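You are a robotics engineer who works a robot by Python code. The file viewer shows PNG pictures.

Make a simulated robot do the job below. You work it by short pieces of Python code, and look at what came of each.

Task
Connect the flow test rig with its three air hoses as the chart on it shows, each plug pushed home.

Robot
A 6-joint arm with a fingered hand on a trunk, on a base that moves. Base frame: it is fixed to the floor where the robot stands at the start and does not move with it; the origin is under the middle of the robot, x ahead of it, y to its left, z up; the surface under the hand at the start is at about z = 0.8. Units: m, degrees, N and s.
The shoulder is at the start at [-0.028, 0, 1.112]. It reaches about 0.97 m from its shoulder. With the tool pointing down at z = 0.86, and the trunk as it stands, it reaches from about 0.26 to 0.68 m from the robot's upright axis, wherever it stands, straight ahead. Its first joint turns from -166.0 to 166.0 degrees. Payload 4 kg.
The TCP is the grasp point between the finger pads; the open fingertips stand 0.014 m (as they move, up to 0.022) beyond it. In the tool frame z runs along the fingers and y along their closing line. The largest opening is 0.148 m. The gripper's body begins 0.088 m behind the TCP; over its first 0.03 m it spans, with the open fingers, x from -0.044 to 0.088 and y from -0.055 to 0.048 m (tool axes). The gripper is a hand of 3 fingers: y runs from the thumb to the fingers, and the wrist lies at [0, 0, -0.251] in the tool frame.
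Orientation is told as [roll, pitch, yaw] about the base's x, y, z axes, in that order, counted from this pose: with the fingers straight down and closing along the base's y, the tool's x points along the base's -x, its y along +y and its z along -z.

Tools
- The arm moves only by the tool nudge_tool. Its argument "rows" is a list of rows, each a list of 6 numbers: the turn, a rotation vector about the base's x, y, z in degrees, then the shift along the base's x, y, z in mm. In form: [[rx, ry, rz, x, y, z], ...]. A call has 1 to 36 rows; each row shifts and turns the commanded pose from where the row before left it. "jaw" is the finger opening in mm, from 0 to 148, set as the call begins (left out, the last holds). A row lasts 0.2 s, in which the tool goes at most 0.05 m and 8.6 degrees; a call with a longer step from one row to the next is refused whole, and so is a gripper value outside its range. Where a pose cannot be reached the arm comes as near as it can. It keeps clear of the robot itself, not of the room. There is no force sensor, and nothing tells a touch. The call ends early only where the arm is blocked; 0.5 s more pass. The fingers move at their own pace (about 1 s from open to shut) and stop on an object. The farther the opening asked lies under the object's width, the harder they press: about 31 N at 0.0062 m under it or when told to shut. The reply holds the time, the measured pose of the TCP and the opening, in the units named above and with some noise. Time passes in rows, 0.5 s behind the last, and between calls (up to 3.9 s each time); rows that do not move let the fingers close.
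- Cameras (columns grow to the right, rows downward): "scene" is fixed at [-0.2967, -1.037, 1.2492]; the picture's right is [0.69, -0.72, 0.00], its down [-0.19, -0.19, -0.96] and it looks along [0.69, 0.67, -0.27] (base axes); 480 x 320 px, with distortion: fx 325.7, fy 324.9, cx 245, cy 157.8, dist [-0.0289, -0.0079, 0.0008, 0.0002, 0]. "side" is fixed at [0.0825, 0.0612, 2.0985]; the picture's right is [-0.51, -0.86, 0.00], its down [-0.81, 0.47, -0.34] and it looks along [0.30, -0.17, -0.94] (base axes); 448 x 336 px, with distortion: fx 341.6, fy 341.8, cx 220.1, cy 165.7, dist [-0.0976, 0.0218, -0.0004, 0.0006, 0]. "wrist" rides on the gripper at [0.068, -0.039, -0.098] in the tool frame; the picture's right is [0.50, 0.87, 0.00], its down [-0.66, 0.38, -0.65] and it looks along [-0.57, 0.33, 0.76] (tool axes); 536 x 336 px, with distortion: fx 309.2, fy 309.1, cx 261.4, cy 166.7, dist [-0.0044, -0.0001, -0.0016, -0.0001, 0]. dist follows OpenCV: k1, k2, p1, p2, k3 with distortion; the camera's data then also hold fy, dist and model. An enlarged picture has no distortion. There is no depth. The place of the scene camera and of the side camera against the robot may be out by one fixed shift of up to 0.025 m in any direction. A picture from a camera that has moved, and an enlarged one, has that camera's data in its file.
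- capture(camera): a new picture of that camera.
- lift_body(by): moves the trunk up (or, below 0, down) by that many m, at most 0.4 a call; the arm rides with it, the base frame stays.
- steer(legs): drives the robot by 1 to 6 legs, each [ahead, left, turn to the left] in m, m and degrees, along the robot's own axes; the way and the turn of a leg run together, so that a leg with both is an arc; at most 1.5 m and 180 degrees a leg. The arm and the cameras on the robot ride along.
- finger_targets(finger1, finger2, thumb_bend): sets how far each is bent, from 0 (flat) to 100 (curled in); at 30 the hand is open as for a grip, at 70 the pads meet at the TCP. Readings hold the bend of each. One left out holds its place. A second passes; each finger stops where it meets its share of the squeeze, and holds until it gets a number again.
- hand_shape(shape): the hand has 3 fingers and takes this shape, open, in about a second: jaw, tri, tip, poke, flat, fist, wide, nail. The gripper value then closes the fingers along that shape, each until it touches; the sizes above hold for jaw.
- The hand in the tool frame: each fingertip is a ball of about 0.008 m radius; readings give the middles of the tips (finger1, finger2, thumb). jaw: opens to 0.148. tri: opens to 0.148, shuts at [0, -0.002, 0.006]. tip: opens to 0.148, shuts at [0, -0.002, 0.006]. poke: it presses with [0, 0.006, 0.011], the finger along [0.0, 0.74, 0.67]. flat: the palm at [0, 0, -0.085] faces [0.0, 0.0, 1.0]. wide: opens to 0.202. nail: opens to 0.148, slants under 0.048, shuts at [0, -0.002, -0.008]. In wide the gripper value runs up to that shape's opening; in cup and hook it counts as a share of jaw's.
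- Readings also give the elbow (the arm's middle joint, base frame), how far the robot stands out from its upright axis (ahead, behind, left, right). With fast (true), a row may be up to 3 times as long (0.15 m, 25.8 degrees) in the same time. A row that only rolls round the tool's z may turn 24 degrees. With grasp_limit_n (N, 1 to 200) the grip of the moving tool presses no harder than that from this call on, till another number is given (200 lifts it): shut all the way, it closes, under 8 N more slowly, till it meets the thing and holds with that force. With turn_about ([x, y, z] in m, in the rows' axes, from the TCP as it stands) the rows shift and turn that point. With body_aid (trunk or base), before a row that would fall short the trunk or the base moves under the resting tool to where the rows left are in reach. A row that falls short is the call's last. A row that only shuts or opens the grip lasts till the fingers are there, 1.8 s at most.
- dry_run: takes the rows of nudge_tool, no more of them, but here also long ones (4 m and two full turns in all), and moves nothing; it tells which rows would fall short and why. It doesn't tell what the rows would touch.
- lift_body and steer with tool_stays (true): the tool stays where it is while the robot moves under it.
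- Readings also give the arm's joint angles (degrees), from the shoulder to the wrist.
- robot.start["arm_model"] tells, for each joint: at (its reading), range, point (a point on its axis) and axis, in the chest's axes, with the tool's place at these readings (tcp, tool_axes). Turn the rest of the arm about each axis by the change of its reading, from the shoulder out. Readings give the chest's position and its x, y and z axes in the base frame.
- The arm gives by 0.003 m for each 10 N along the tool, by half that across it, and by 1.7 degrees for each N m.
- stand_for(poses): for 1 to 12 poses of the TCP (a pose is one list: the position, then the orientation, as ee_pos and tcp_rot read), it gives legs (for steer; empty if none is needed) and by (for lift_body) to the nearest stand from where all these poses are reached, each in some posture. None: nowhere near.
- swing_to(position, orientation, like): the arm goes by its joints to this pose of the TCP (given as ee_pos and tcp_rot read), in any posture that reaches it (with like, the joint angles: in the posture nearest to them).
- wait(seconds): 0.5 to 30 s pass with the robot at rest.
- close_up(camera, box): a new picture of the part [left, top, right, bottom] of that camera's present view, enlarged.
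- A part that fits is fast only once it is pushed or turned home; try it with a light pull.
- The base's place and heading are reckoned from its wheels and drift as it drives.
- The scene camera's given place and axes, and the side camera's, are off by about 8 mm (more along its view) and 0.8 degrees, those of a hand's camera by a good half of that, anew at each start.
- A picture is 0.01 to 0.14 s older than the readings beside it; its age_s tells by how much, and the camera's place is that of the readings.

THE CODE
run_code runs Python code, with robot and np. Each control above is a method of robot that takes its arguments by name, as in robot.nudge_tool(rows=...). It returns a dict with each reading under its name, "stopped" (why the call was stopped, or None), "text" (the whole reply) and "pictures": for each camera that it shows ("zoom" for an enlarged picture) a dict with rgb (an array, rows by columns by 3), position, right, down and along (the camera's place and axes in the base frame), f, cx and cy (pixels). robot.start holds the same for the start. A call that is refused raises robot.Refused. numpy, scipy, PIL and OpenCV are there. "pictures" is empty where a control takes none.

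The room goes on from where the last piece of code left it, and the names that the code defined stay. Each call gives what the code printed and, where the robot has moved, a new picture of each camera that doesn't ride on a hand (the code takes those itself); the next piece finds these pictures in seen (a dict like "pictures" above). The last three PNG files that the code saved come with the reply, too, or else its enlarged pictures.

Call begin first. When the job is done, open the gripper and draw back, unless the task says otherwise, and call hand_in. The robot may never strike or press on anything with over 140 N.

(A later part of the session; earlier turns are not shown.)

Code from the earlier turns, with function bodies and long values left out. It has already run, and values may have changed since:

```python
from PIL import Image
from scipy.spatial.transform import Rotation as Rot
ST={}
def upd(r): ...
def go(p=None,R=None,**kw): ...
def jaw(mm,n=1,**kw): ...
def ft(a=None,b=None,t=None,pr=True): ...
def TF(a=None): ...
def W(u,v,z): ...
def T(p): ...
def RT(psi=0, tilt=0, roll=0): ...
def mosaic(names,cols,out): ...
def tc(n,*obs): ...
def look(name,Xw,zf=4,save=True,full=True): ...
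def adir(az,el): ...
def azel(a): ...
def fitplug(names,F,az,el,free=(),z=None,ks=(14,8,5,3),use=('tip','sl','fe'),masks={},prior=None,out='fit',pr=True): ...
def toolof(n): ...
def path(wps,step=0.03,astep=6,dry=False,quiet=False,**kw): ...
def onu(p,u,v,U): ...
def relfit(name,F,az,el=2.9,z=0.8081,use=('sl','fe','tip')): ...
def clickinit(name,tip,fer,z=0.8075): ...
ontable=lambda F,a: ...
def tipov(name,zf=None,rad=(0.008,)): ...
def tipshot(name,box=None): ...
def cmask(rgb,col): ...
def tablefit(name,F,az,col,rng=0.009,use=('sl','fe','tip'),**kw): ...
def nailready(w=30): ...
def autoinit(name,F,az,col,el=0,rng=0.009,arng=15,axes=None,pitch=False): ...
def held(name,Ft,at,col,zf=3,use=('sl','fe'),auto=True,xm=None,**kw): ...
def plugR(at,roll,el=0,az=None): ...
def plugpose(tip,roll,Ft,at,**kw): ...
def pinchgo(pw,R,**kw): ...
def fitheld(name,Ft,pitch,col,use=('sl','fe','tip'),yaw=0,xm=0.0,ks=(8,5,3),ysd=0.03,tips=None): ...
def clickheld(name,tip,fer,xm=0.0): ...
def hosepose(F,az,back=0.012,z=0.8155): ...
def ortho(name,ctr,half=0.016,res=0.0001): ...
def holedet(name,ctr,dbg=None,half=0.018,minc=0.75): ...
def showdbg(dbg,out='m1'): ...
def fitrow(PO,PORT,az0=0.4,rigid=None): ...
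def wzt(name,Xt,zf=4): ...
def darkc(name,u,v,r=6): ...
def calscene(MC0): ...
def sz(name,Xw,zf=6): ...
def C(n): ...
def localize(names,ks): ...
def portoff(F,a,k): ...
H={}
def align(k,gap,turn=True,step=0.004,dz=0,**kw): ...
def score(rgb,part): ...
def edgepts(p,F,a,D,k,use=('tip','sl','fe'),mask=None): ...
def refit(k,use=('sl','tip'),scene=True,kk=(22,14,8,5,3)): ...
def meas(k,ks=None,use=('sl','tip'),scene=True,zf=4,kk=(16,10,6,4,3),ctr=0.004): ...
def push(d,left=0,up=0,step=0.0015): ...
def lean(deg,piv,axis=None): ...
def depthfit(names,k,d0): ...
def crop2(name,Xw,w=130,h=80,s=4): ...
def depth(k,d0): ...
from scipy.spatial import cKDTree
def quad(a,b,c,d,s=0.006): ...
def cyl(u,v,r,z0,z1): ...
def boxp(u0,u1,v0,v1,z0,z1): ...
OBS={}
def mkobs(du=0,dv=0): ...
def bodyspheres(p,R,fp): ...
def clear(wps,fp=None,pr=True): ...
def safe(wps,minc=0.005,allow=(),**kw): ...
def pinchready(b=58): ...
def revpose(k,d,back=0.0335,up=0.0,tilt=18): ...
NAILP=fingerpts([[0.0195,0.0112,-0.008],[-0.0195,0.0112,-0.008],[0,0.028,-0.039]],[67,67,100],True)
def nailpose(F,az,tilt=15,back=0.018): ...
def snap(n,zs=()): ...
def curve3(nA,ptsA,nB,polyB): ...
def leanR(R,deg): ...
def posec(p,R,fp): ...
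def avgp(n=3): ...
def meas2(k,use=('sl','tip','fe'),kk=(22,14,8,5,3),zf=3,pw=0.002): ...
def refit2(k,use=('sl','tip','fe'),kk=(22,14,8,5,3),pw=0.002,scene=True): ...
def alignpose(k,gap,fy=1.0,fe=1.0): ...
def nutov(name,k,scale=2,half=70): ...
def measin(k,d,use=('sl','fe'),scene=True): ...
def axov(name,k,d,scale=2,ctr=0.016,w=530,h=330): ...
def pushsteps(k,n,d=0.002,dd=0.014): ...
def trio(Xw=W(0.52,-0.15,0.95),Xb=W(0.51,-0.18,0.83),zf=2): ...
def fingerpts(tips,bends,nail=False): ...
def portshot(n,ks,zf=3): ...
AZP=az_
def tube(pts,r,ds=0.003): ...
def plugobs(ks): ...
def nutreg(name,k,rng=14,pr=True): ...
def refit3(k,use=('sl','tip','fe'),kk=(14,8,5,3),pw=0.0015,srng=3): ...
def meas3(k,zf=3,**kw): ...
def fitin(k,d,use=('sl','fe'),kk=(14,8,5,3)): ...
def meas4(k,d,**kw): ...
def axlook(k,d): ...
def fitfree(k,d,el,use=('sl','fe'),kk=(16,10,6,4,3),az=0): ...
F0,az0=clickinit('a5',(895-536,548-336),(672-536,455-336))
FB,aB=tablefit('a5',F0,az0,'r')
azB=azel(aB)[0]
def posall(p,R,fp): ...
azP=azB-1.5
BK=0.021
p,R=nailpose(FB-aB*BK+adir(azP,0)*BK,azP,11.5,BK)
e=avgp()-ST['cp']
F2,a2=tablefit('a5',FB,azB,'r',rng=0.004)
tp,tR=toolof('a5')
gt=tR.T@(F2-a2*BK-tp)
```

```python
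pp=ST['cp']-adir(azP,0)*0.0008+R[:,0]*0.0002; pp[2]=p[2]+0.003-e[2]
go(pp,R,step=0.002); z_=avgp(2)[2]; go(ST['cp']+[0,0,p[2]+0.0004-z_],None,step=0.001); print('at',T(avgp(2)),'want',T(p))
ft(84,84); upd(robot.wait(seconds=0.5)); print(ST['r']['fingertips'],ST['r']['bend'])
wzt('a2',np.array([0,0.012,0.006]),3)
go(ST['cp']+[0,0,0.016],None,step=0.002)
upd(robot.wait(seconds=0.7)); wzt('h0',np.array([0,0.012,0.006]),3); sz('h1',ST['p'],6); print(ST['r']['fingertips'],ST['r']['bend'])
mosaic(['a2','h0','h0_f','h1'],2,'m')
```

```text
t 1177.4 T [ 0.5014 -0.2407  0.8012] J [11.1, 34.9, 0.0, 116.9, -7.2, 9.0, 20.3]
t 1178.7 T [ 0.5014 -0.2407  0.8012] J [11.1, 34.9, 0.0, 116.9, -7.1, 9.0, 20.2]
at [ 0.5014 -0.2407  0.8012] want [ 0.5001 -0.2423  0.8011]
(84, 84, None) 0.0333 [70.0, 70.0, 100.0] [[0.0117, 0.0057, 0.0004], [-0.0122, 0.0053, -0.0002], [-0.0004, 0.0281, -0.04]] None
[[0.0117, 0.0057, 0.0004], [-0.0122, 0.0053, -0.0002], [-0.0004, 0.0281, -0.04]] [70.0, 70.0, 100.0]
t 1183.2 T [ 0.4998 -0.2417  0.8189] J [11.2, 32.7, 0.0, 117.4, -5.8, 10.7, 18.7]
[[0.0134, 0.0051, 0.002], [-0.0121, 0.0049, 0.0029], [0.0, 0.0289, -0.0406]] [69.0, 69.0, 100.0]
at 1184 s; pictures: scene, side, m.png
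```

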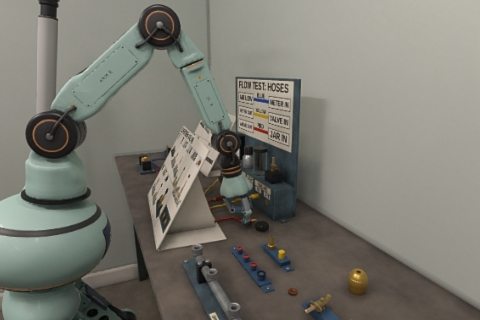

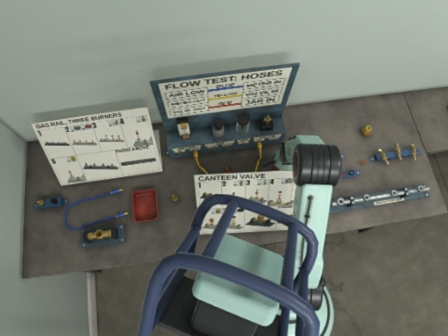

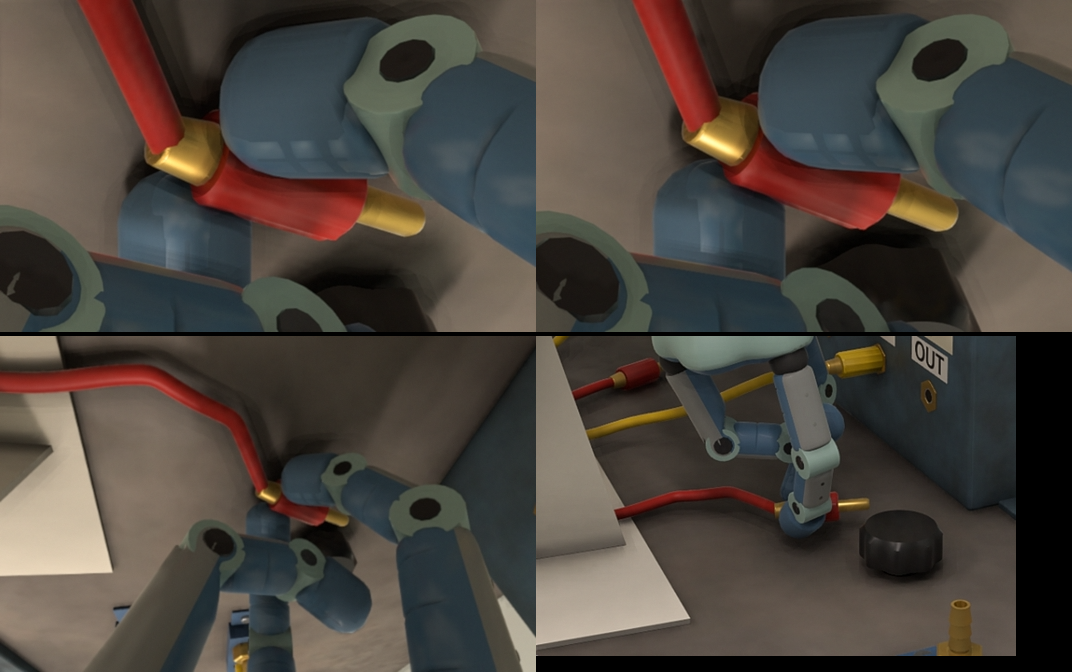

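```python
t1=tc('tip',('h0',954-536,215),('h1',870-536,502-336)); f1=tc('fer',('h0',698-536,122),('h1',776-536,510-336))
a=(t1-f1)/np.linalg.norm(t1-f1); F=(t1+f1)/2+a*0.008; tp,tR=toolof('h0')
F,a,_=fitplug(['h0','h1'],F,*azel(a),ks=(14,8,5,3),out=None)
H.update(F=tR.T@(F-tp),a=tR.T@a,Fw=F,aw=a); print('in tool',H['F']*1000,H['a'])
p_,R_=alignpose(7,0.009,1.0,0.7); print(T(p_),T(R_[:,2]))
mid=(ST['cp']+p_)/2+[0,0,0.012]; Rm=Rot.from_rotvec(Rot.from_matrix(R_@ST['cR'].T).as_rotvec()*0.5).as_matrix()@ST['cR']
safe([(mid,Rm),(p_,R_)],step=0.003,astep=1.5,minc=0.003); meas3(7)
```

```text
tip [ 0.5404 -0.2589  0.8178] [0.0008, 0.0008]
fer [ 0.4964 -0.2402  0.8136] [0.0011, 0.0011]
F [ 0.5243 -0.2521  0.8162] az,el [-25.19   4.5 ] med 0.76 {}
in tool [ 1.0139 24.4931  7.0078] [-0.0257  0.9921  0.1226]
[ 0.5433 -0.2188  0.8525] [ 0.1451  0.0072 -0.9894]
clearance mm {'sign': (15, 'wrist'), 'rig': (17, 'finger'), 'small': (19, 'finger'), 'plugs': (18, 'finger'), 'yhose': (19, 'finger'), 'knob': (12, 'finger')}
every row is in reach
t 1188.6 T [ 0.5426 -0.2189  0.8547] J [10.2, 31.9, 0.0, 107.4, 8.4, 24.5, -19.1]
h0 shift [ 0.1 -2.8 -2.4]
h1 shift [ 0.16 -0.6  -1.2 ]
in tool [-0.4 26.4  9.1] [-0.012  0.994  0.108] [[0.0134, 0.0051, 0.002], [-0.0121, 0.0049, 0.0029], [-0.0002, 0.0276, -0.0413]] [69.0, 69.0, 100.0]
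gap 9.2 mm; tip off axis: left -0.13 up 0.36 mm; az 0.5 el 2.4
at 1189 s; pictures: scene, side, m1.png, m.png
```

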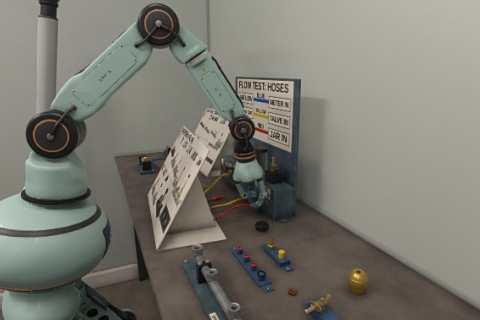

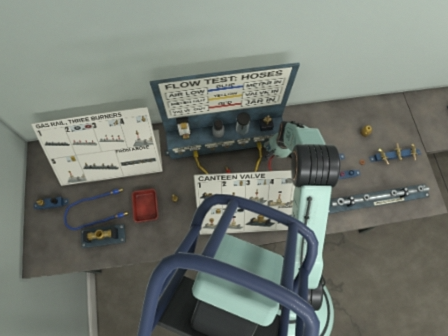

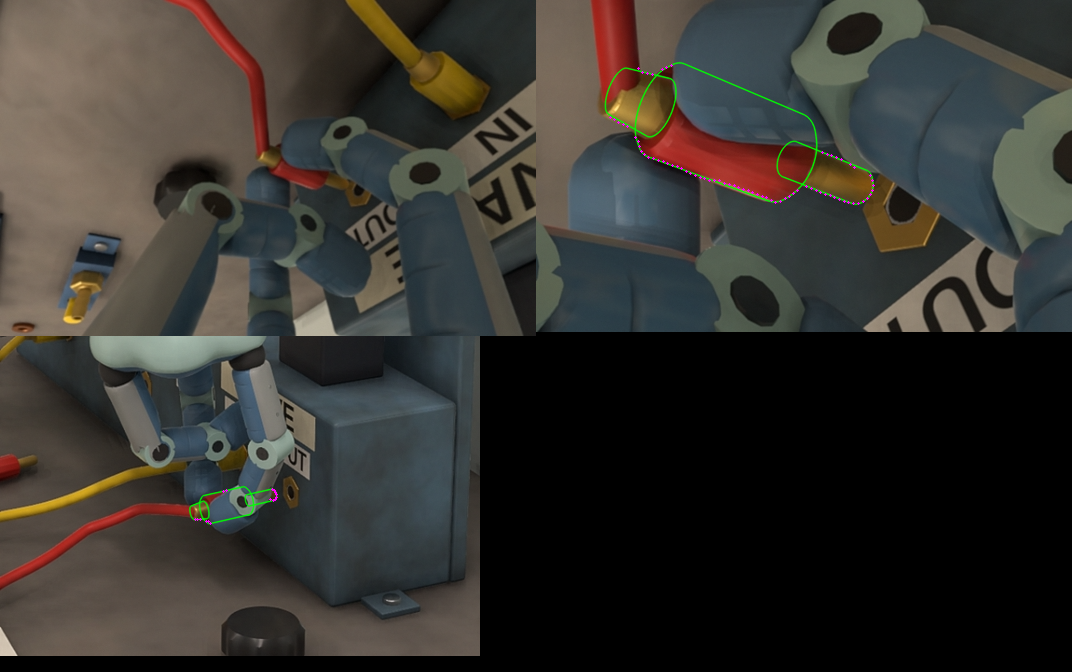

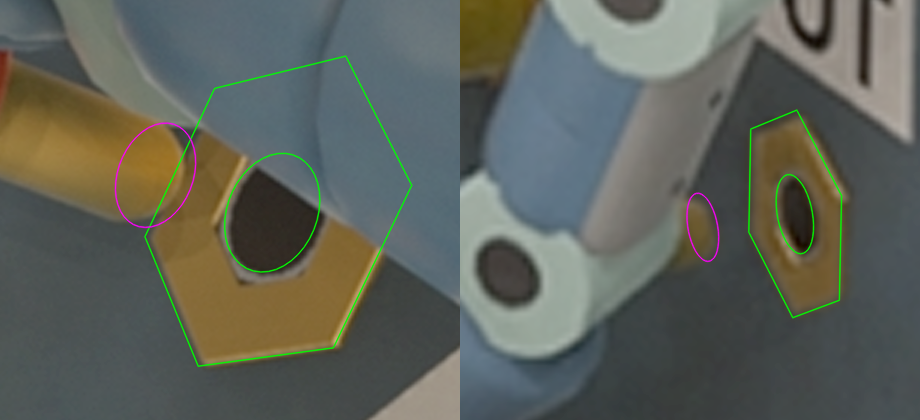

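```python
p_,R_=alignpose(7,0.002,0.5,0.5); go(p_,R_,step=0.0015,astep=1); g,l,u_=meas3(7)
if abs(l)<0.0008 and abs(u_)<0.0008:
    push(0.001,-l*0.7,-u_*0.7,step=0.001); push(0.0055,0,0,step=0.001); d7=meas4(7,0.0045)
```

```text
t 1190.5 T [ 0.552  -0.2186  0.8545] J [9.9, 33.2, 0.0, 104.4, 6.9, 27.2, -17.3]
h0 shift [ 0.11 -0.2  -1.8 ]
h1 shift [ 0.11 -0.6  -0.6 ]
in tool [-0.1 25.5  8.4] [-0.014  0.993  0.114] [[0.0134, 0.0051, 0.002], [-0.0121, 0.0049, 0.0029], [-0.001, 0.028, -0.0411]] [69.0, 69.0, 100.0]
gap 0.4 mm; tip off axis: left 0.34 up -0.30 mm; az 0.5 el 0.8
t 1191.6 T [ 0.5536 -0.2182  0.8563] J [9.9, 33.2, 0.0, 104.2, 6.9, 27.5, -17.3]
t 1193.0 T [ 0.5578 -0.2181  0.8552] J [9.7, 33.7, 0.0, 103.2, 6.6, 27.9, -16.8]
h0 shift [ 0.12 -1.6  -9.2 ]
h1 shift [ 0.09 -0.6  -0.8 ]
depth 4.8 az -0.6 el 1.0 in tool [-1.8 25.9  8.1] [[0.012, 0.0052, 0.0025], [-0.0121, 0.0049, 0.0029]]
at 1193 s; pictures: scene, side, m1.png, m.png
```

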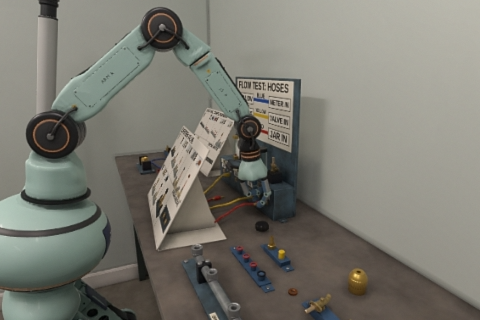

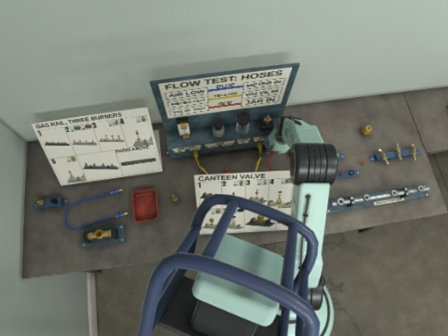

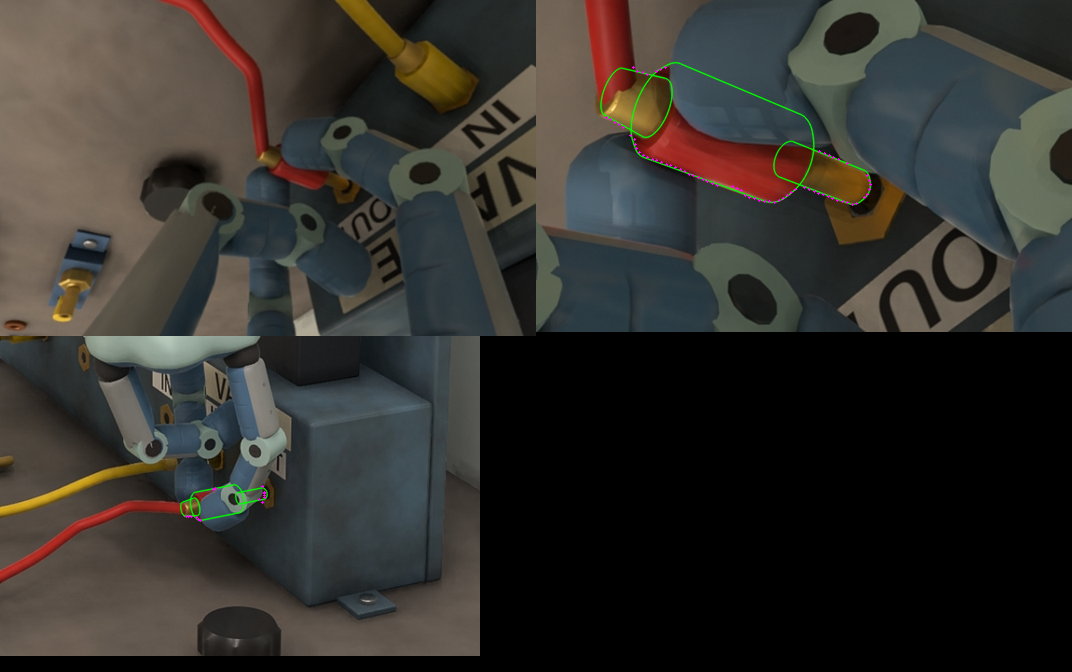

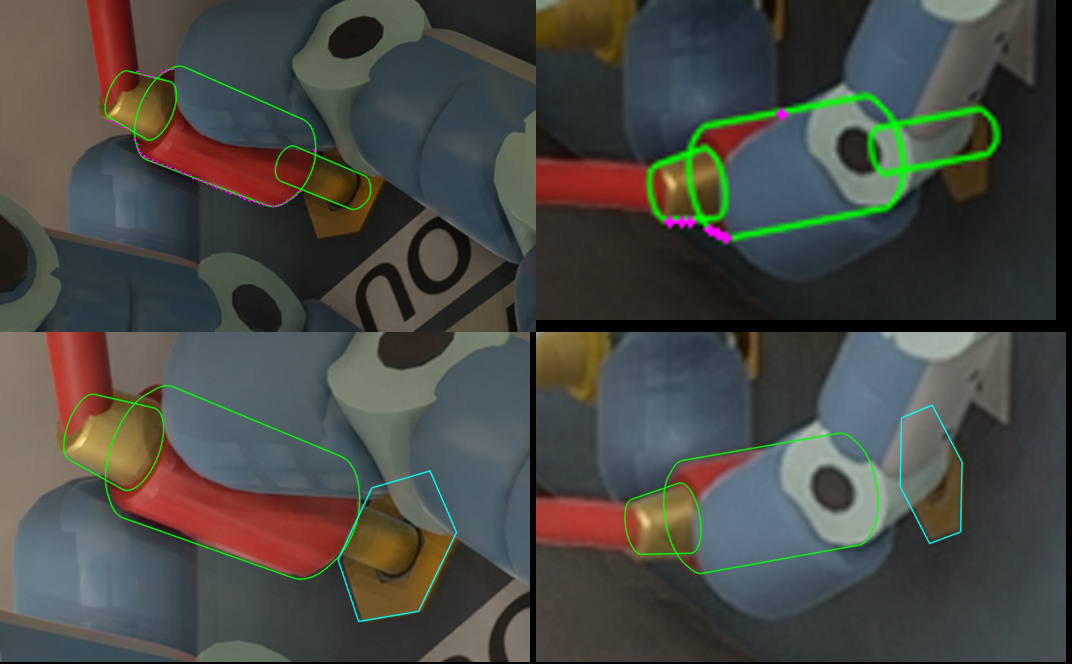

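```python
piv=np.array([0,0.0055,0.006])
lean(5,piv); d7=meas4(7,0.005); az,el=azel(H['aw']); push(0.003,np.radians(az-AZP)*0.032,np.radians(el)*0.032,step=0.001); d7=meas4(7,0.0075); print(T(ST['cp']),T(ST['p']))
```

```text
t 1194.5 T [ 0.5579 -0.2186  0.8552] J [10.2, 32.1, 0.0, 107.6, 11.9, 20.5, -22.3]
tool z [ 0.2107  0.0074 -0.9775]
h0 shift [ 0.1 -1.6 -4.4]
h1 shift [ 0.1 -0.6 -0.6]
depth 5.2 az 0.8 el 0.4 in tool [-0.6 24.6 10.4] [[0.012, 0.0052, 0.0025], [-0.0124, 0.0029, 0.0031]]
t 1196.0 T [ 0.5598 -0.2175  0.8565] J [10.2, 32.2, 0.0, 107.3, 11.8, 20.7, -22.2]
h0 shift [ 0.09 -0.6  -5.6 ]
h1 shift [ 0.09 -0.4  -0.6 ]
depth 5.8 az 1.1 el 0.4 in tool [-0.6 23.7  9.9] [[0.0121, 0.0045, 0.0011], [-0.0124, 0.0029, 0.0031]]
[ 0.5597 -0.218   0.8529] [ 0.5599 -0.2176  0.8565]
at 1197 s; pictures: scene, side, m.png
```

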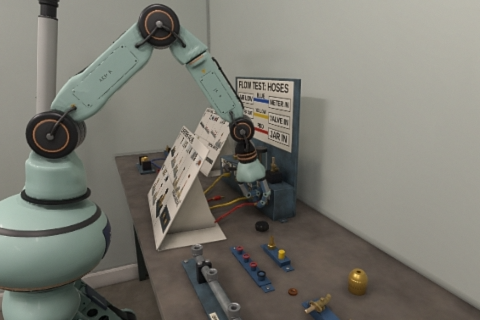

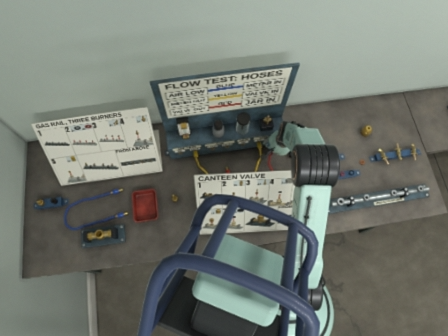

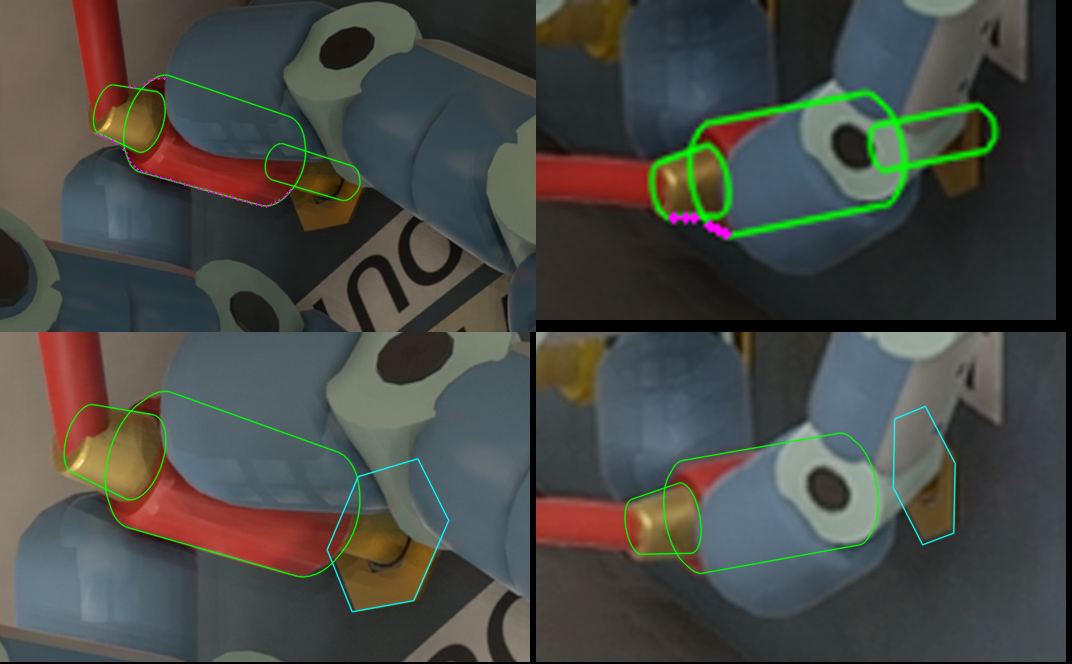

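```python
def wiggle(r=0.0014,adv=0.0,n_=8):
    n=adir(AZP,0); lat=np.cross([0,0,1.],n); c0=ST['cp'].copy(); wps=[]
    for i in range(n_+1):
        th=2*np.pi*i/n_; q=c0+r*(np.cos(th)*np.array([0,0,1.])+np.sin(th)*lat)+n*adv*i/n_; wps.append((q,None))
    wps.append((c0+n*adv,None)); path(wps,step=0.0007)
push(0.0015,0.0004,0,step=0.001); wiggle(0.0015,0.001); d7=meas4(7,0.008); print(T(ST['cp']),T(ST['p']))
```

```text
t 1197.2 T [ 0.563  -0.2176  0.8566] J [10.1, 32.4, 0.0, 106.8, 11.5, 21.0, -21.8]
t 1201.7 T [ 0.5634 -0.2174  0.8567] J [10.1, 32.4, 0.0, 106.8, 11.5, 21.0, -21.8]
h0 shift [ 0.09  3.   -3.  ]
h1 shift [ 0.1 -0.8 -0.8]
depth 7.5 az 0.2 el 1.1 in tool [-0.6 21.5 10.3] [[0.0116, 0.0033, 0.0021], [-0.0113, 0.002, 0.0019]]
[ 0.5622 -0.2175  0.8529] [ 0.5634 -0.2174  0.8567]
at 1202 s; pictures: scene, side, m.png
```

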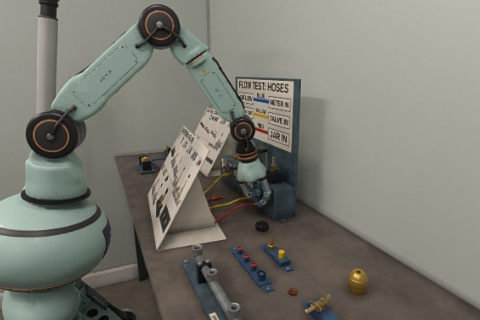

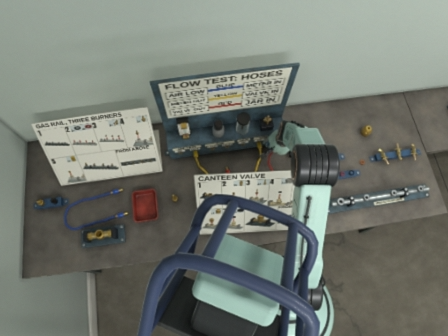

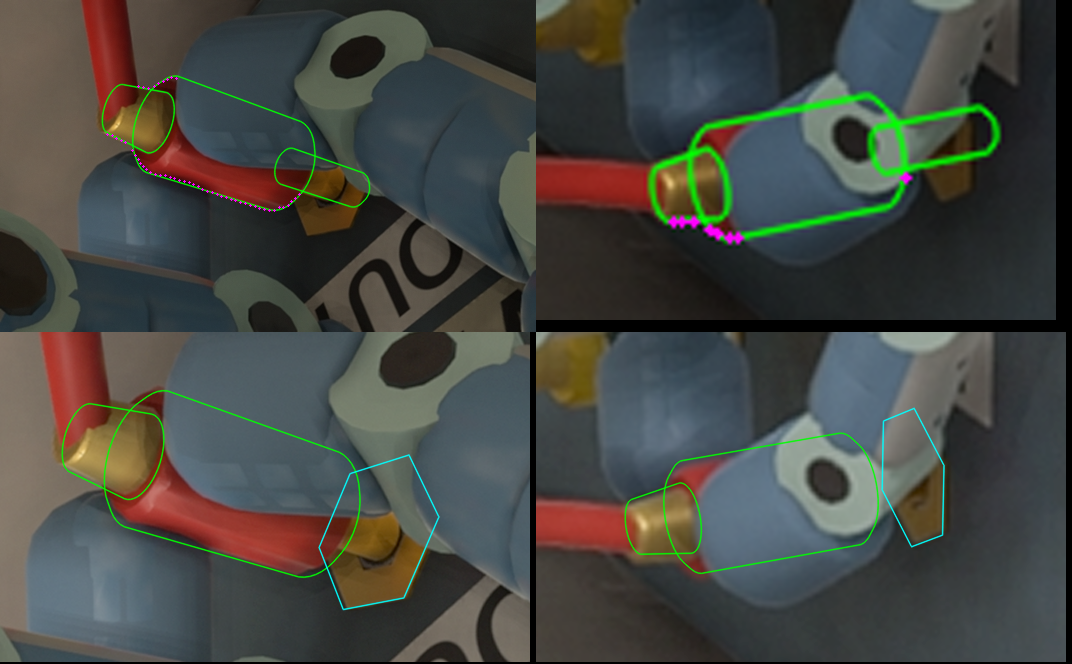

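```python
lean(2.5,np.array([0,0.003,0.006])); push(0.001,0,0,step=0.001); wiggle(0.0013,0.0015); d7=meas4(7,0.009); print(T(ST['cp']),T(ST['p'])); fp=fingerpts(ST['r']['fingertips'],ST['r']['bend']); print(posec(ST['p'],ST['cR'],fp))
```

```text
t 1202.9 T [ 0.5632 -0.2175  0.8566] J [10.2, 31.7, 0.0, 109.0, 14.7, 17.3, -25.2]
tool z [ 0.2532  0.008  -0.9674]
t 1203.3 T [ 0.5633 -0.2167  0.8557] J [10.1, 31.8, 0.0, 108.9, 14.6, 17.4, -25.0]
t 1207.3 T [ 0.5648 -0.2154  0.8573] J [10.1, 31.9, 0.0, 108.4, 14.3, 17.7, -24.7]
h0 shift [ 0.08 -3.2  -7.  ]
h1 shift [ 0.09 -0.4  -0.8 ]
depth 9.5 az -0.2 el 0.1 in tool [-0.4 21.3 11. ] [[0.012, 0.0035, 0.0014], [-0.0113, 0.002, 0.0019]]
[ 0.5644 -0.2175  0.8527] [ 0.5649 -0.2155  0.8573]
(0, 'rig', 'finger')
at 1208 s; pictures: scene, side, m.png
```

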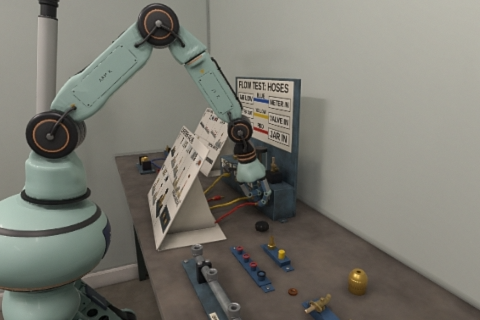

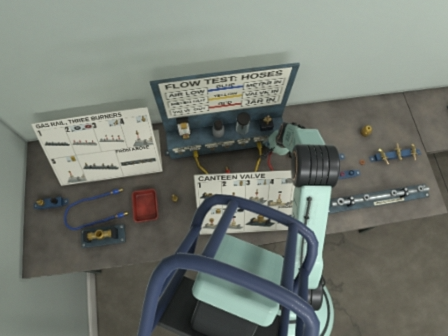

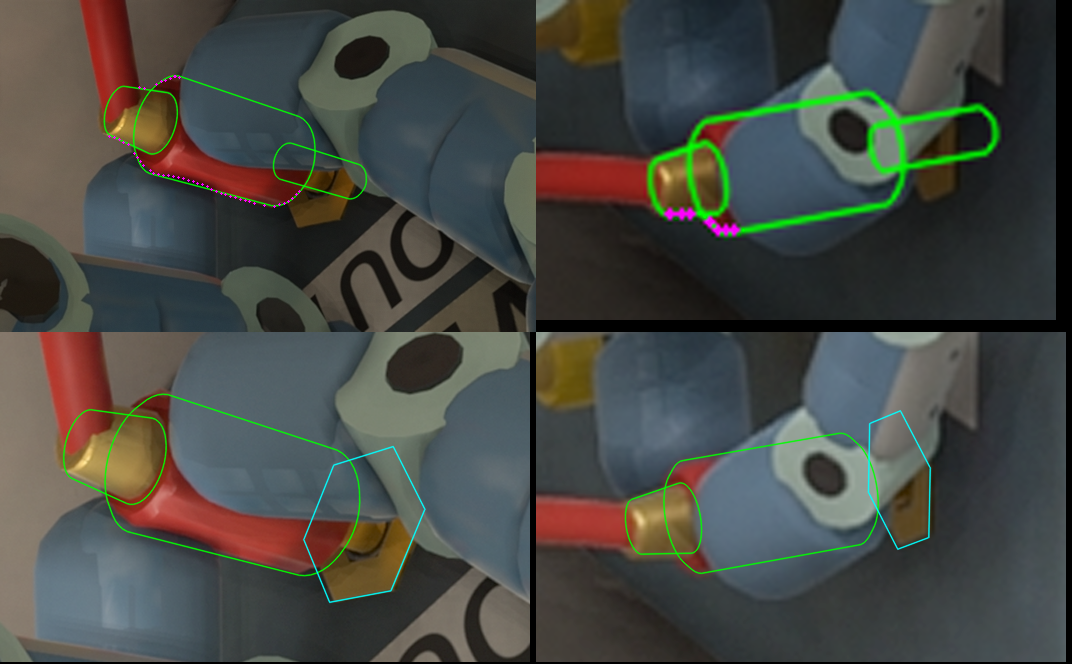

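```python
push(-0.003,0,0,step=0.001)
ft(67,67); push(-0.003,0,0,step=0.001); ft(63,63)
push(-0.004,0,0.003,step=0.002); push(-0.004,0,0.025,step=0.005)
safe([(W(0.53,-0.215,0.915),RT(0,5)),(W(0.516,-0.215,0.925),RT(0,0))],step=0.01)
d7=depth(7,0.009)
pr,Rr_=revpose(7,0.009,0.0335,up=-0.001)
wps=[(W(0.516,-0.215,0.945),RT(-60,0)),(W(0.516,-0.215,0.95),RT(-120,0)),(W(0.516,-0.215,0.95),RT(-172,0)),(W(0.53,-0.216,0.91),RT(AZP-180,-12)),(pr+[0,0,0.025],Rr_)]
safe(wps,astep=8,step=0.015); ft(61,61)
d7,o=measin(7,0.009)
push(o[0]+0.0005,o[1],o[2]-0.001,step=0.005); d7,o=measin(7,d7); print(T(avgp(2)),T(pr))
```

```text
t 1208.6 T [ 0.5633 -0.2168  0.8562] J [10.1, 31.8, 0.0, 108.8, 14.8, 17.3, -25.2]
(67, 67, None) 0.0365 [67.0, 66.0, 100.0] [[0.0123, 0.0064, 0.0075], [-0.0128, 0.0064, 0.0077], [0.0003, 0.0282, -0.0376]] None
t 1210.6 T [ 0.5601 -0.2183  0.8559] J [10.2, 31.5, 0.0, 109.5, 15.3, 16.9, -25.8]
(63, 63, None) 0.0364 [63.0, 63.0, 100.0] [[0.0168, 0.011, 0.0058], [-0.0183, 0.0115, 0.0058], [0.0001, 0.0287, -0.039]] None
t 1212.5 T [ 0.5564 -0.2165  0.8576] J [10.3, 31.0, 0.0, 110.3, 15.5, 16.7, -26.1]
t 1214.0 T [ 0.5508 -0.2159  0.8841] J [10.4, 27.3, 0.0, 111.3, 13.6, 19.3, -24.2]
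clearance mm {'rig': (20, 'finger')}
every row is in reach
t 1215.6 T [ 0.5167 -0.2156  0.9295] J [9.6, 24.3, 0.0, 104.6, 2.2, 42.6, -10.7]
depth 7.9 mm (sleeve to nut 8.1) dz -0.9 tcp [ 0.5168 -0.2155  0.9291] cmd [ 0.516 -0.215  0.925] [[0.0168, 0.011, 0.0058], [-0.0183, 0.0115, 0.0058], [0.0001, 0.0287, -0.039]]
clearance mm {'shelf': (21, 'finger')}
every row is in reach
t 1222.3 T [ 0.5608 -0.2193  0.8857] J [10.6, 27.1, 0.0, 112.0, 17.1, 16.0, 153.7]
(61, 61, None) 0.0369 [61.0, 61.0, 100.0] [[0.0215, 0.0122, 0.0055], [-0.0204, 0.012, 0.0061], [0.0001, 0.0287, -0.039]] None
ports seen [] dp [0. 0. 0.]
depth 7.8 az -0.2 el 1.5 | grip point is: ahead -1.9 left 2.0 up -29.1 [[0.0215, 0.0122, 0.0055], [-0.0204, 0.012, 0.0061], [0.0001, 0.0287, -0.039]] lag [-1.7  1.4 -2.9]
t 1225.6 T [ 0.5594 -0.2156  0.8563] J [10.2, 30.8, 0.0, 112.2, 21.7, 12.2, 149.2]
ports seen [] dp [0. 0. 0.]
depth 9.2 az -0.9 el 2.6 | grip point is: ahead -1.4 left -0.0 up -0.0 [[0.0215, 0.0122, 0.0055], [-0.0204, 0.012, 0.0061], [0.0001, 0.0287, -0.039]] lag [-2.  -0.4 -3.9]
[ 0.5592 -0.2155  0.8566] [ 0.5586 -0.2179  0.8578]
at 1228 s; pictures: scene, side, m1.png
```

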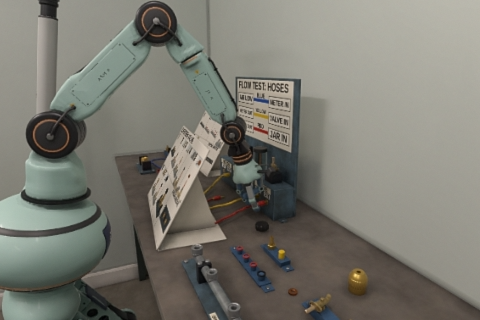

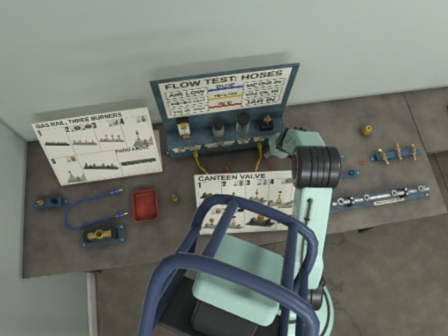

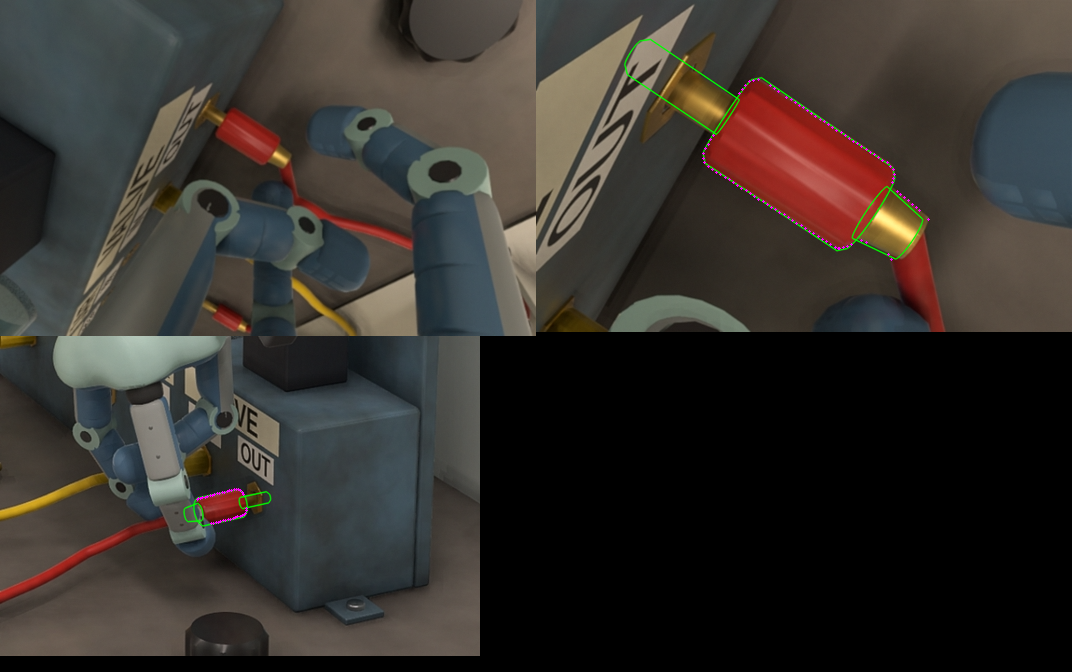

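```python
push(0,-0.0012,-0.0015,step=0.001); ft(65,65); ft(67,67); axlook(7,0.0085); Image.open('m.png').save('m1.png')
ft(69,69); axlook(7,0.0085)
```

```text
t 1228.7 T [ 0.5587 -0.2178  0.8536] J [10.3, 30.9, 0.0, 112.3, 22.2, 12.1, 148.7]
(65, 65, None) 0.036 [65.0, 64.0, 100.0] [[0.0151, 0.009, 0.0061], [-0.0155, 0.0094, 0.006], [0.0001, 0.0287, -0.039]] None
(67, 67, None) 0.035 [68.0, 65.0, 100.0] [[0.0103, 0.0069, 0.0051], [-0.0139, 0.0068, 0.0068], [0.0001, 0.0287, -0.039]] None
tips [[0.0133, 0.0059, 0.0059], [-0.0128, 0.0065, 0.0068]] [66.0, 66.0, 100.0] cmd [ 0.5571 -0.2171  0.8512] lag [-1.4  0.7 -2.4]
(69, 69, None) 0.0371 [68.0, 69.0, 100.0] [[0.0115, 0.0043, 0.0037], [-0.0073, 0.0059, 0.0058], [0.0001, 0.0281, -0.0396]] None
tips [[0.0124, 0.0029, 0.0047], [-0.0073, 0.0059, 0.0058]] [68.0, 69.0, 100.0] cmd [ 0.5571 -0.2171  0.8512] lag [-1.2  0.7 -2.4]
at 1236 s; pictures: scene, side, m1.png, m.png
```

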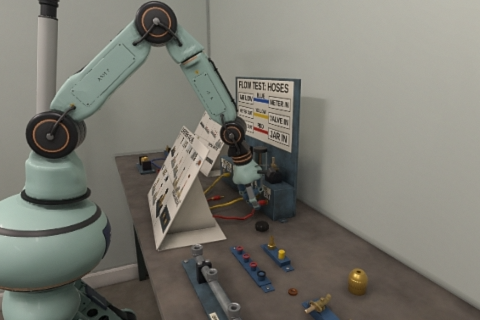

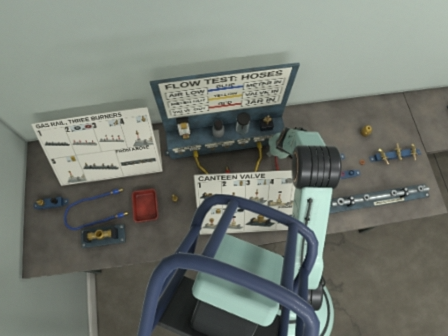

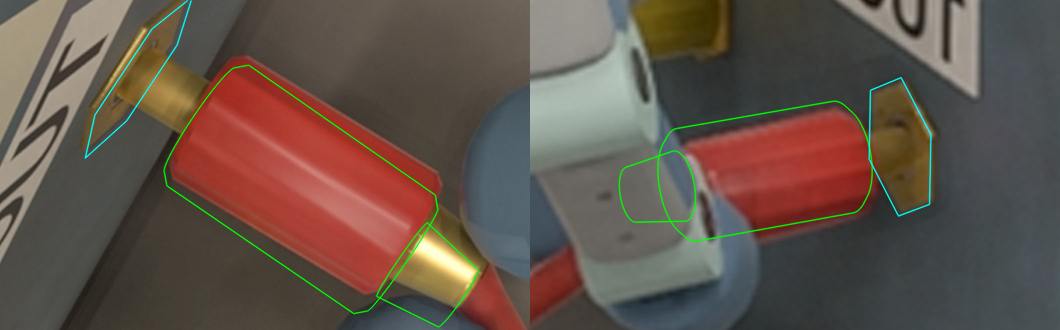

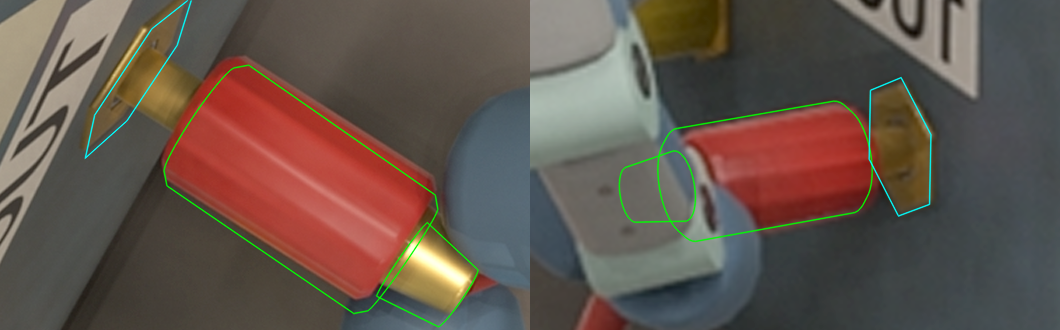

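```python
ft(66.5,66.5); push(0.0012,-0.0005,0.003,step=0.001); ft(67.5,67.5); ft(69.5,69.5); axlook(7,0.0095)
```

```text
(66.5, 66.5, None) 0.0359 [66.0, 65.0, 100.0] [[0.015, 0.0068, 0.0055], [-0.0139, 0.007, 0.0069], [-0.0006, 0.029, -0.0385]] None
t 1238.7 T [ 0.5608 -0.2183  0.8565] J [10.4, 30.7, 0.0, 112.1, 21.7, 12.5, 149.1]
(67.5, 67.5, None) 0.0345 [68.0, 66.0, 100.0] [[0.0112, 0.0063, 0.0043], [-0.0138, 0.006, 0.006], [-0.0006, 0.029, -0.0385]] None
(69.5, 69.5, None) 0.038 [66.0, 70.0, 100.0] [[0.0154, 0.0062, 0.0061], [-0.0079, 0.0062, 0.005], [0.0001, 0.0278, -0.0405]] None
tips [[0.0088, 0.0053, 0.0075], [-0.0116, 0.0044, 0.0067]] [68.0, 67.0, 100.0] cmd [ 0.5583 -0.2176  0.8542] lag [-0.9  0.4 -3.7]
at 1243 s; pictures: scene, side, m.png
```

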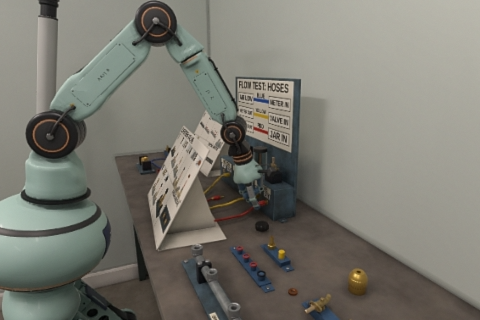

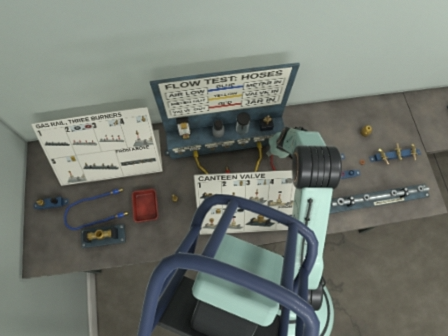

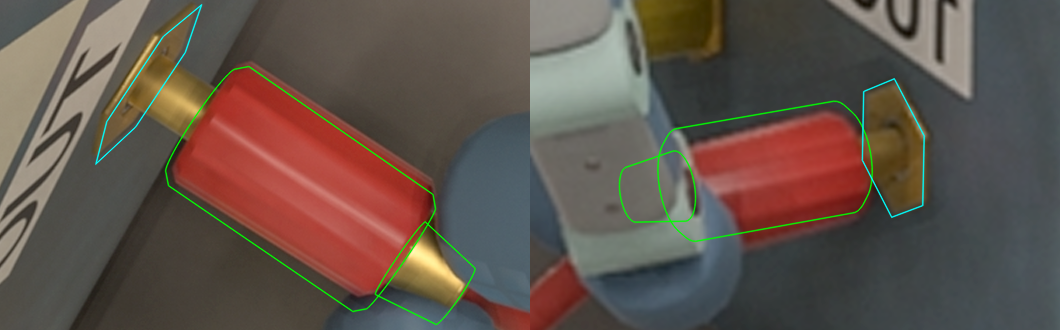

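```python
ft(66.5,66.5); push(0,0.0003,-0.002,step=0.001); ft(68,68); ft(70,70); push(0.001,0,0.0015,step=0.001); axlook(7,0.009)
```

```text
(66.5, 66.5, None) 0.0372 [66.0, 66.0, 100.0] [[0.0129, 0.008, 0.0057], [-0.013, 0.0064, 0.0043], [-0.0001, 0.0293, -0.0396]] None
t 1245.2 T [ 0.5605 -0.2168  0.8567] J [10.3, 30.8, 0.0, 112.2, 21.7, 12.3, 149.2]
(68, 68, None) 0.0357 [68.0, 67.0, 100.0] [[0.0097, 0.0057, 0.0052], [-0.0125, 0.0062, 0.0076], [-0.0003, 0.0301, -0.0375]] None
(70, 70, None) 0.0385 [67.0, 70.0, 100.0] [[0.0126, 0.0038, 0.0073], [-0.006, 0.0057, 0.0069], [-0.0003, 0.0278, -0.039]] None
t 1248.0 T [ 0.5585 -0.2162  0.8567] J [10.3, 30.6, 0.0, 112.3, 21.9, 12.3, 148.9]
tips [[0.0115, 0.0048, 0.0073], [-0.006, 0.0057, 0.0069]] [67.0, 69.0, 100.0] cmd [ 0.5593 -0.2173  0.8537] lag [ 0.8 -1.  -3. ]
at 1250 s; pictures: scene, side, m.png
```

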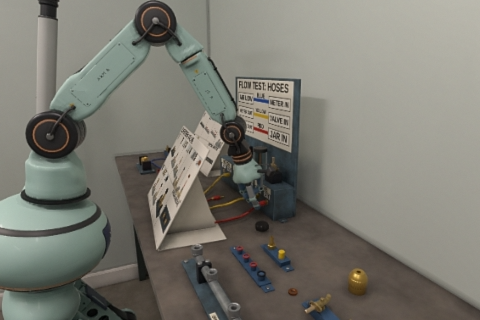

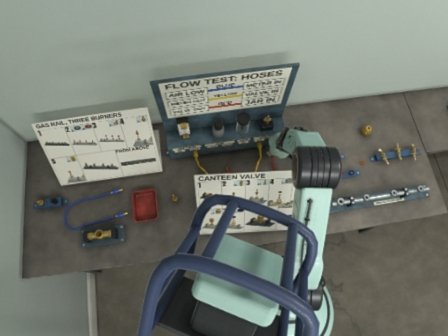

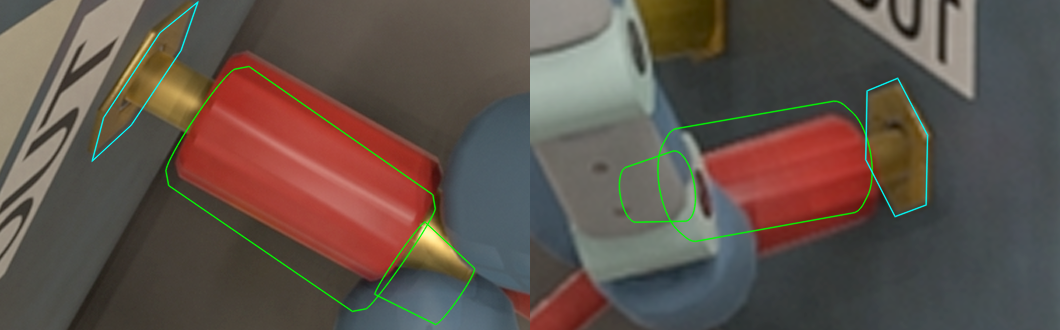

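```python
push(0.0005,0.0022,0.0024,step=0.001); axlook(7,0.009)
```

```text
t 1250.5 T [ 0.5593 -0.217   0.8583] J [10.1, 30.4, 0.0, 112.3, 21.1, 12.4, 149.9]
tips [[0.0139, 0.0045, 0.0081], [-0.0035, 0.0054, 0.006]] [66.0, 70.0, 100.0] cmd [ 0.5598 -0.2151  0.8561] lag [-0.1  0.  -3.3]
at 1252 s; pictures: scene, side, m.png
```

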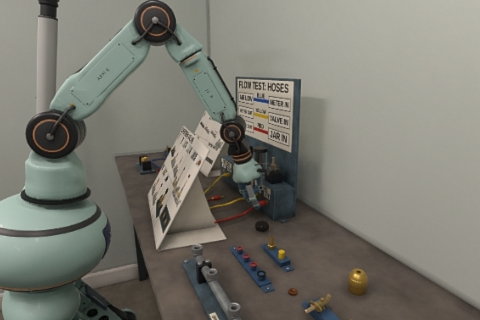

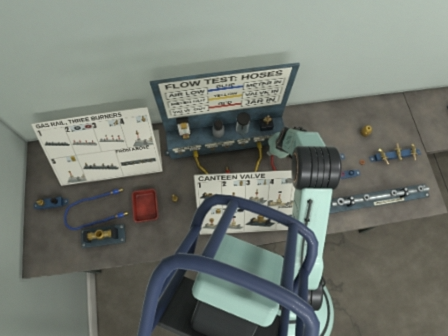

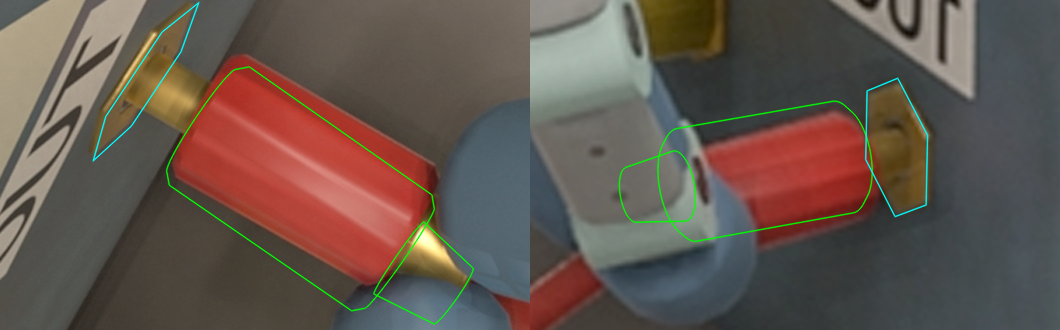

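```python
ft(66,66); ft(64.5,64.5)
d7,o=measin(7,0.0088); pm=avgp(2); pt,_=revpose(7,0.0088,0.031,up=-0.0018); print(T(pm),T(pt))
go(ST['cp']+(pt-pm),None,step=0.001); print(T(avgp(2)))
ft(66,66); ft(67.5,67.5); axlook(7,0.009)
```

```text
(66, 66, None) 0.0363 [66.0, 66.0, 100.0] [[0.0141, 0.0093, 0.0062], [-0.0133, 0.0075, 0.006], [-0.0003, 0.0278, -0.039]] None
(64.5, 64.5, None) 0.0356 [64.0, 64.0, 100.0] [[0.0159, 0.0087, 0.0063], [-0.0157, 0.0093, 0.0064], [0.0004, 0.0281, -0.0377]] None
ports seen [] dp [0. 0. 0.]
depth 8.7 az 0.1 el 2.8 | grip point is: ahead -2.4 left -1.4 up -3.5 [[0.0159, 0.0087, 0.0063], [-0.0157, 0.0093, 0.0064], [0.0004, 0.0281, -0.0377]] lag [-1.8 -0.4 -2.6]
[ 0.5616 -0.2146  0.8587] [ 0.5609 -0.2179  0.857 ]
t 1256.8 T [ 0.5605 -0.2179  0.8568] J [10.5, 30.6, 0.0, 112.2, 22.0, 12.2, 148.7]
[ 0.5605 -0.2179  0.8568]
(66, 66, None) 0.0353 [66.0, 65.0, 99.0] [[0.0145, 0.0085, 0.0059], [-0.0139, 0.008, 0.0056], [0.0004, 0.0281, -0.0377]] None
(67.5, 67.5, None) 0.0354 [67.0, 66.0, 100.0] [[0.0123, 0.0075, 0.0059], [-0.0132, 0.0066, 0.0072], [0.0004, 0.0281, -0.0377]] None
tips [[0.0123, 0.0075, 0.0059], [-0.0132, 0.0066, 0.0072]] [67.0, 66.0, 100.0] cmd [ 0.5591 -0.2184  0.8543] lag [-1.3 -0.7 -2.6]
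at 1261 s; pictures: scene, side, m1.png, m.png
```

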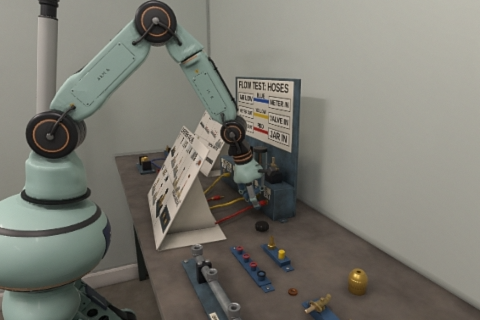

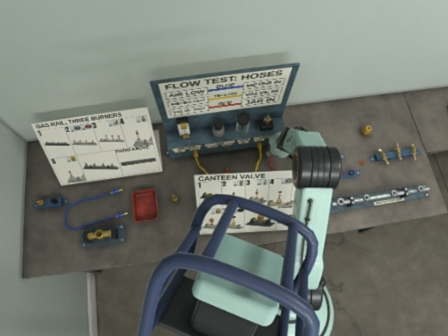

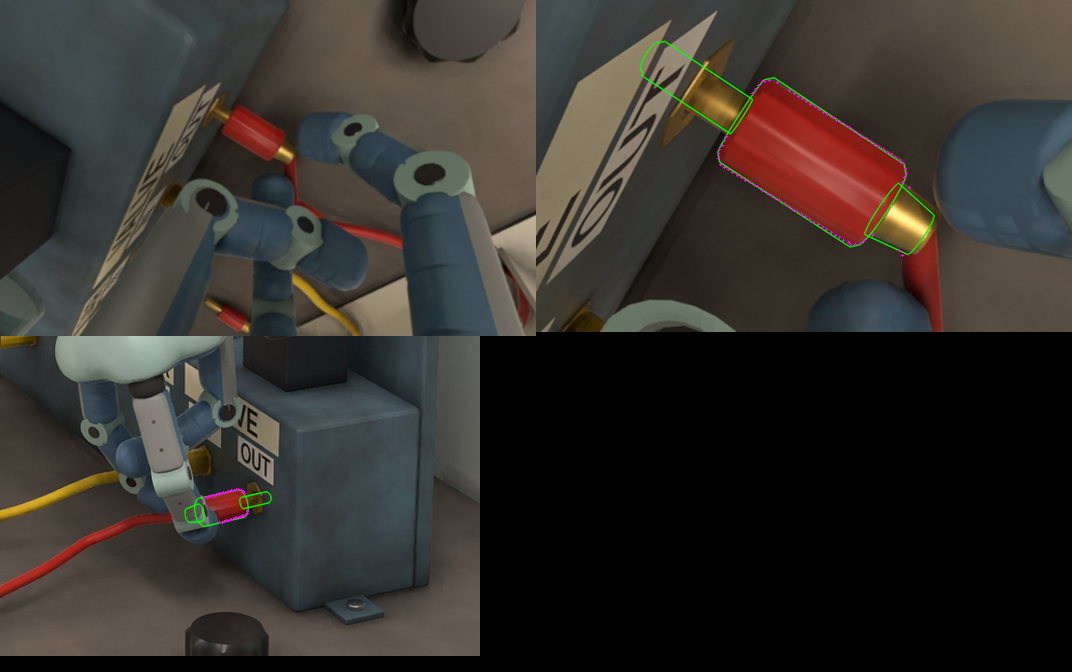

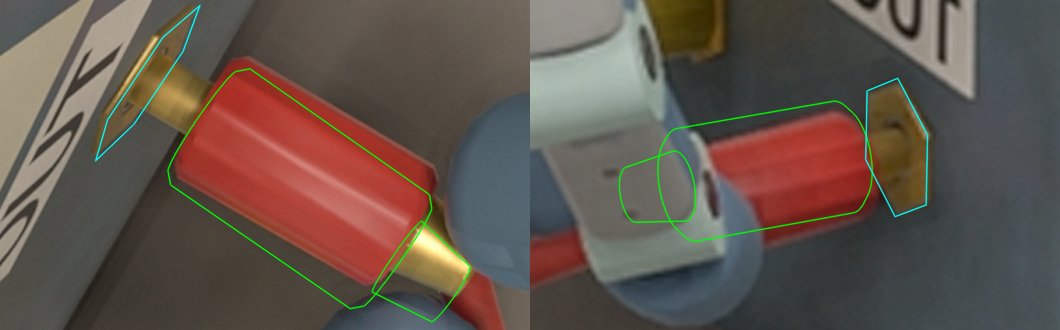

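```python
push(0.001,0,0,step=0.001); ft(72,72); push(0.0005,0.0005,0.0012,step=0.001); push(0.002,0,0,step=0.001); axlook(7,0.0105)
```

```text
t 1261.7 T [ 0.5625 -0.2183  0.8584] J [10.5, 30.6, 0.0, 112.0, 21.7, 12.4, 148.9]
(72, 72, None) 0.0355 [71.0, 68.0, 100.0] [[0.0052, 0.002, 0.0038], [-0.0129, 0.0033, 0.0068], [0.0008, 0.028, -0.0388]] None
t 1263.4 T [ 0.5596 -0.2172  0.8587] J [10.4, 30.5, 0.0, 112.1, 21.2, 12.6, 149.6]
t 1264.3 T [ 0.5611 -0.2171  0.8597] J [10.3, 30.7, 0.0, 111.7, 20.7, 12.8, 150.2]
tips [[0.0078, 0.0042, 0.0054], [-0.0101, 0.0051, 0.007]] [70.0, 68.0, 100.0] cmd [ 0.5626 -0.2179  0.8555] lag [ 0.3  0.8 -2.8]
at 1266 s; pictures: scene, side, m.png
```

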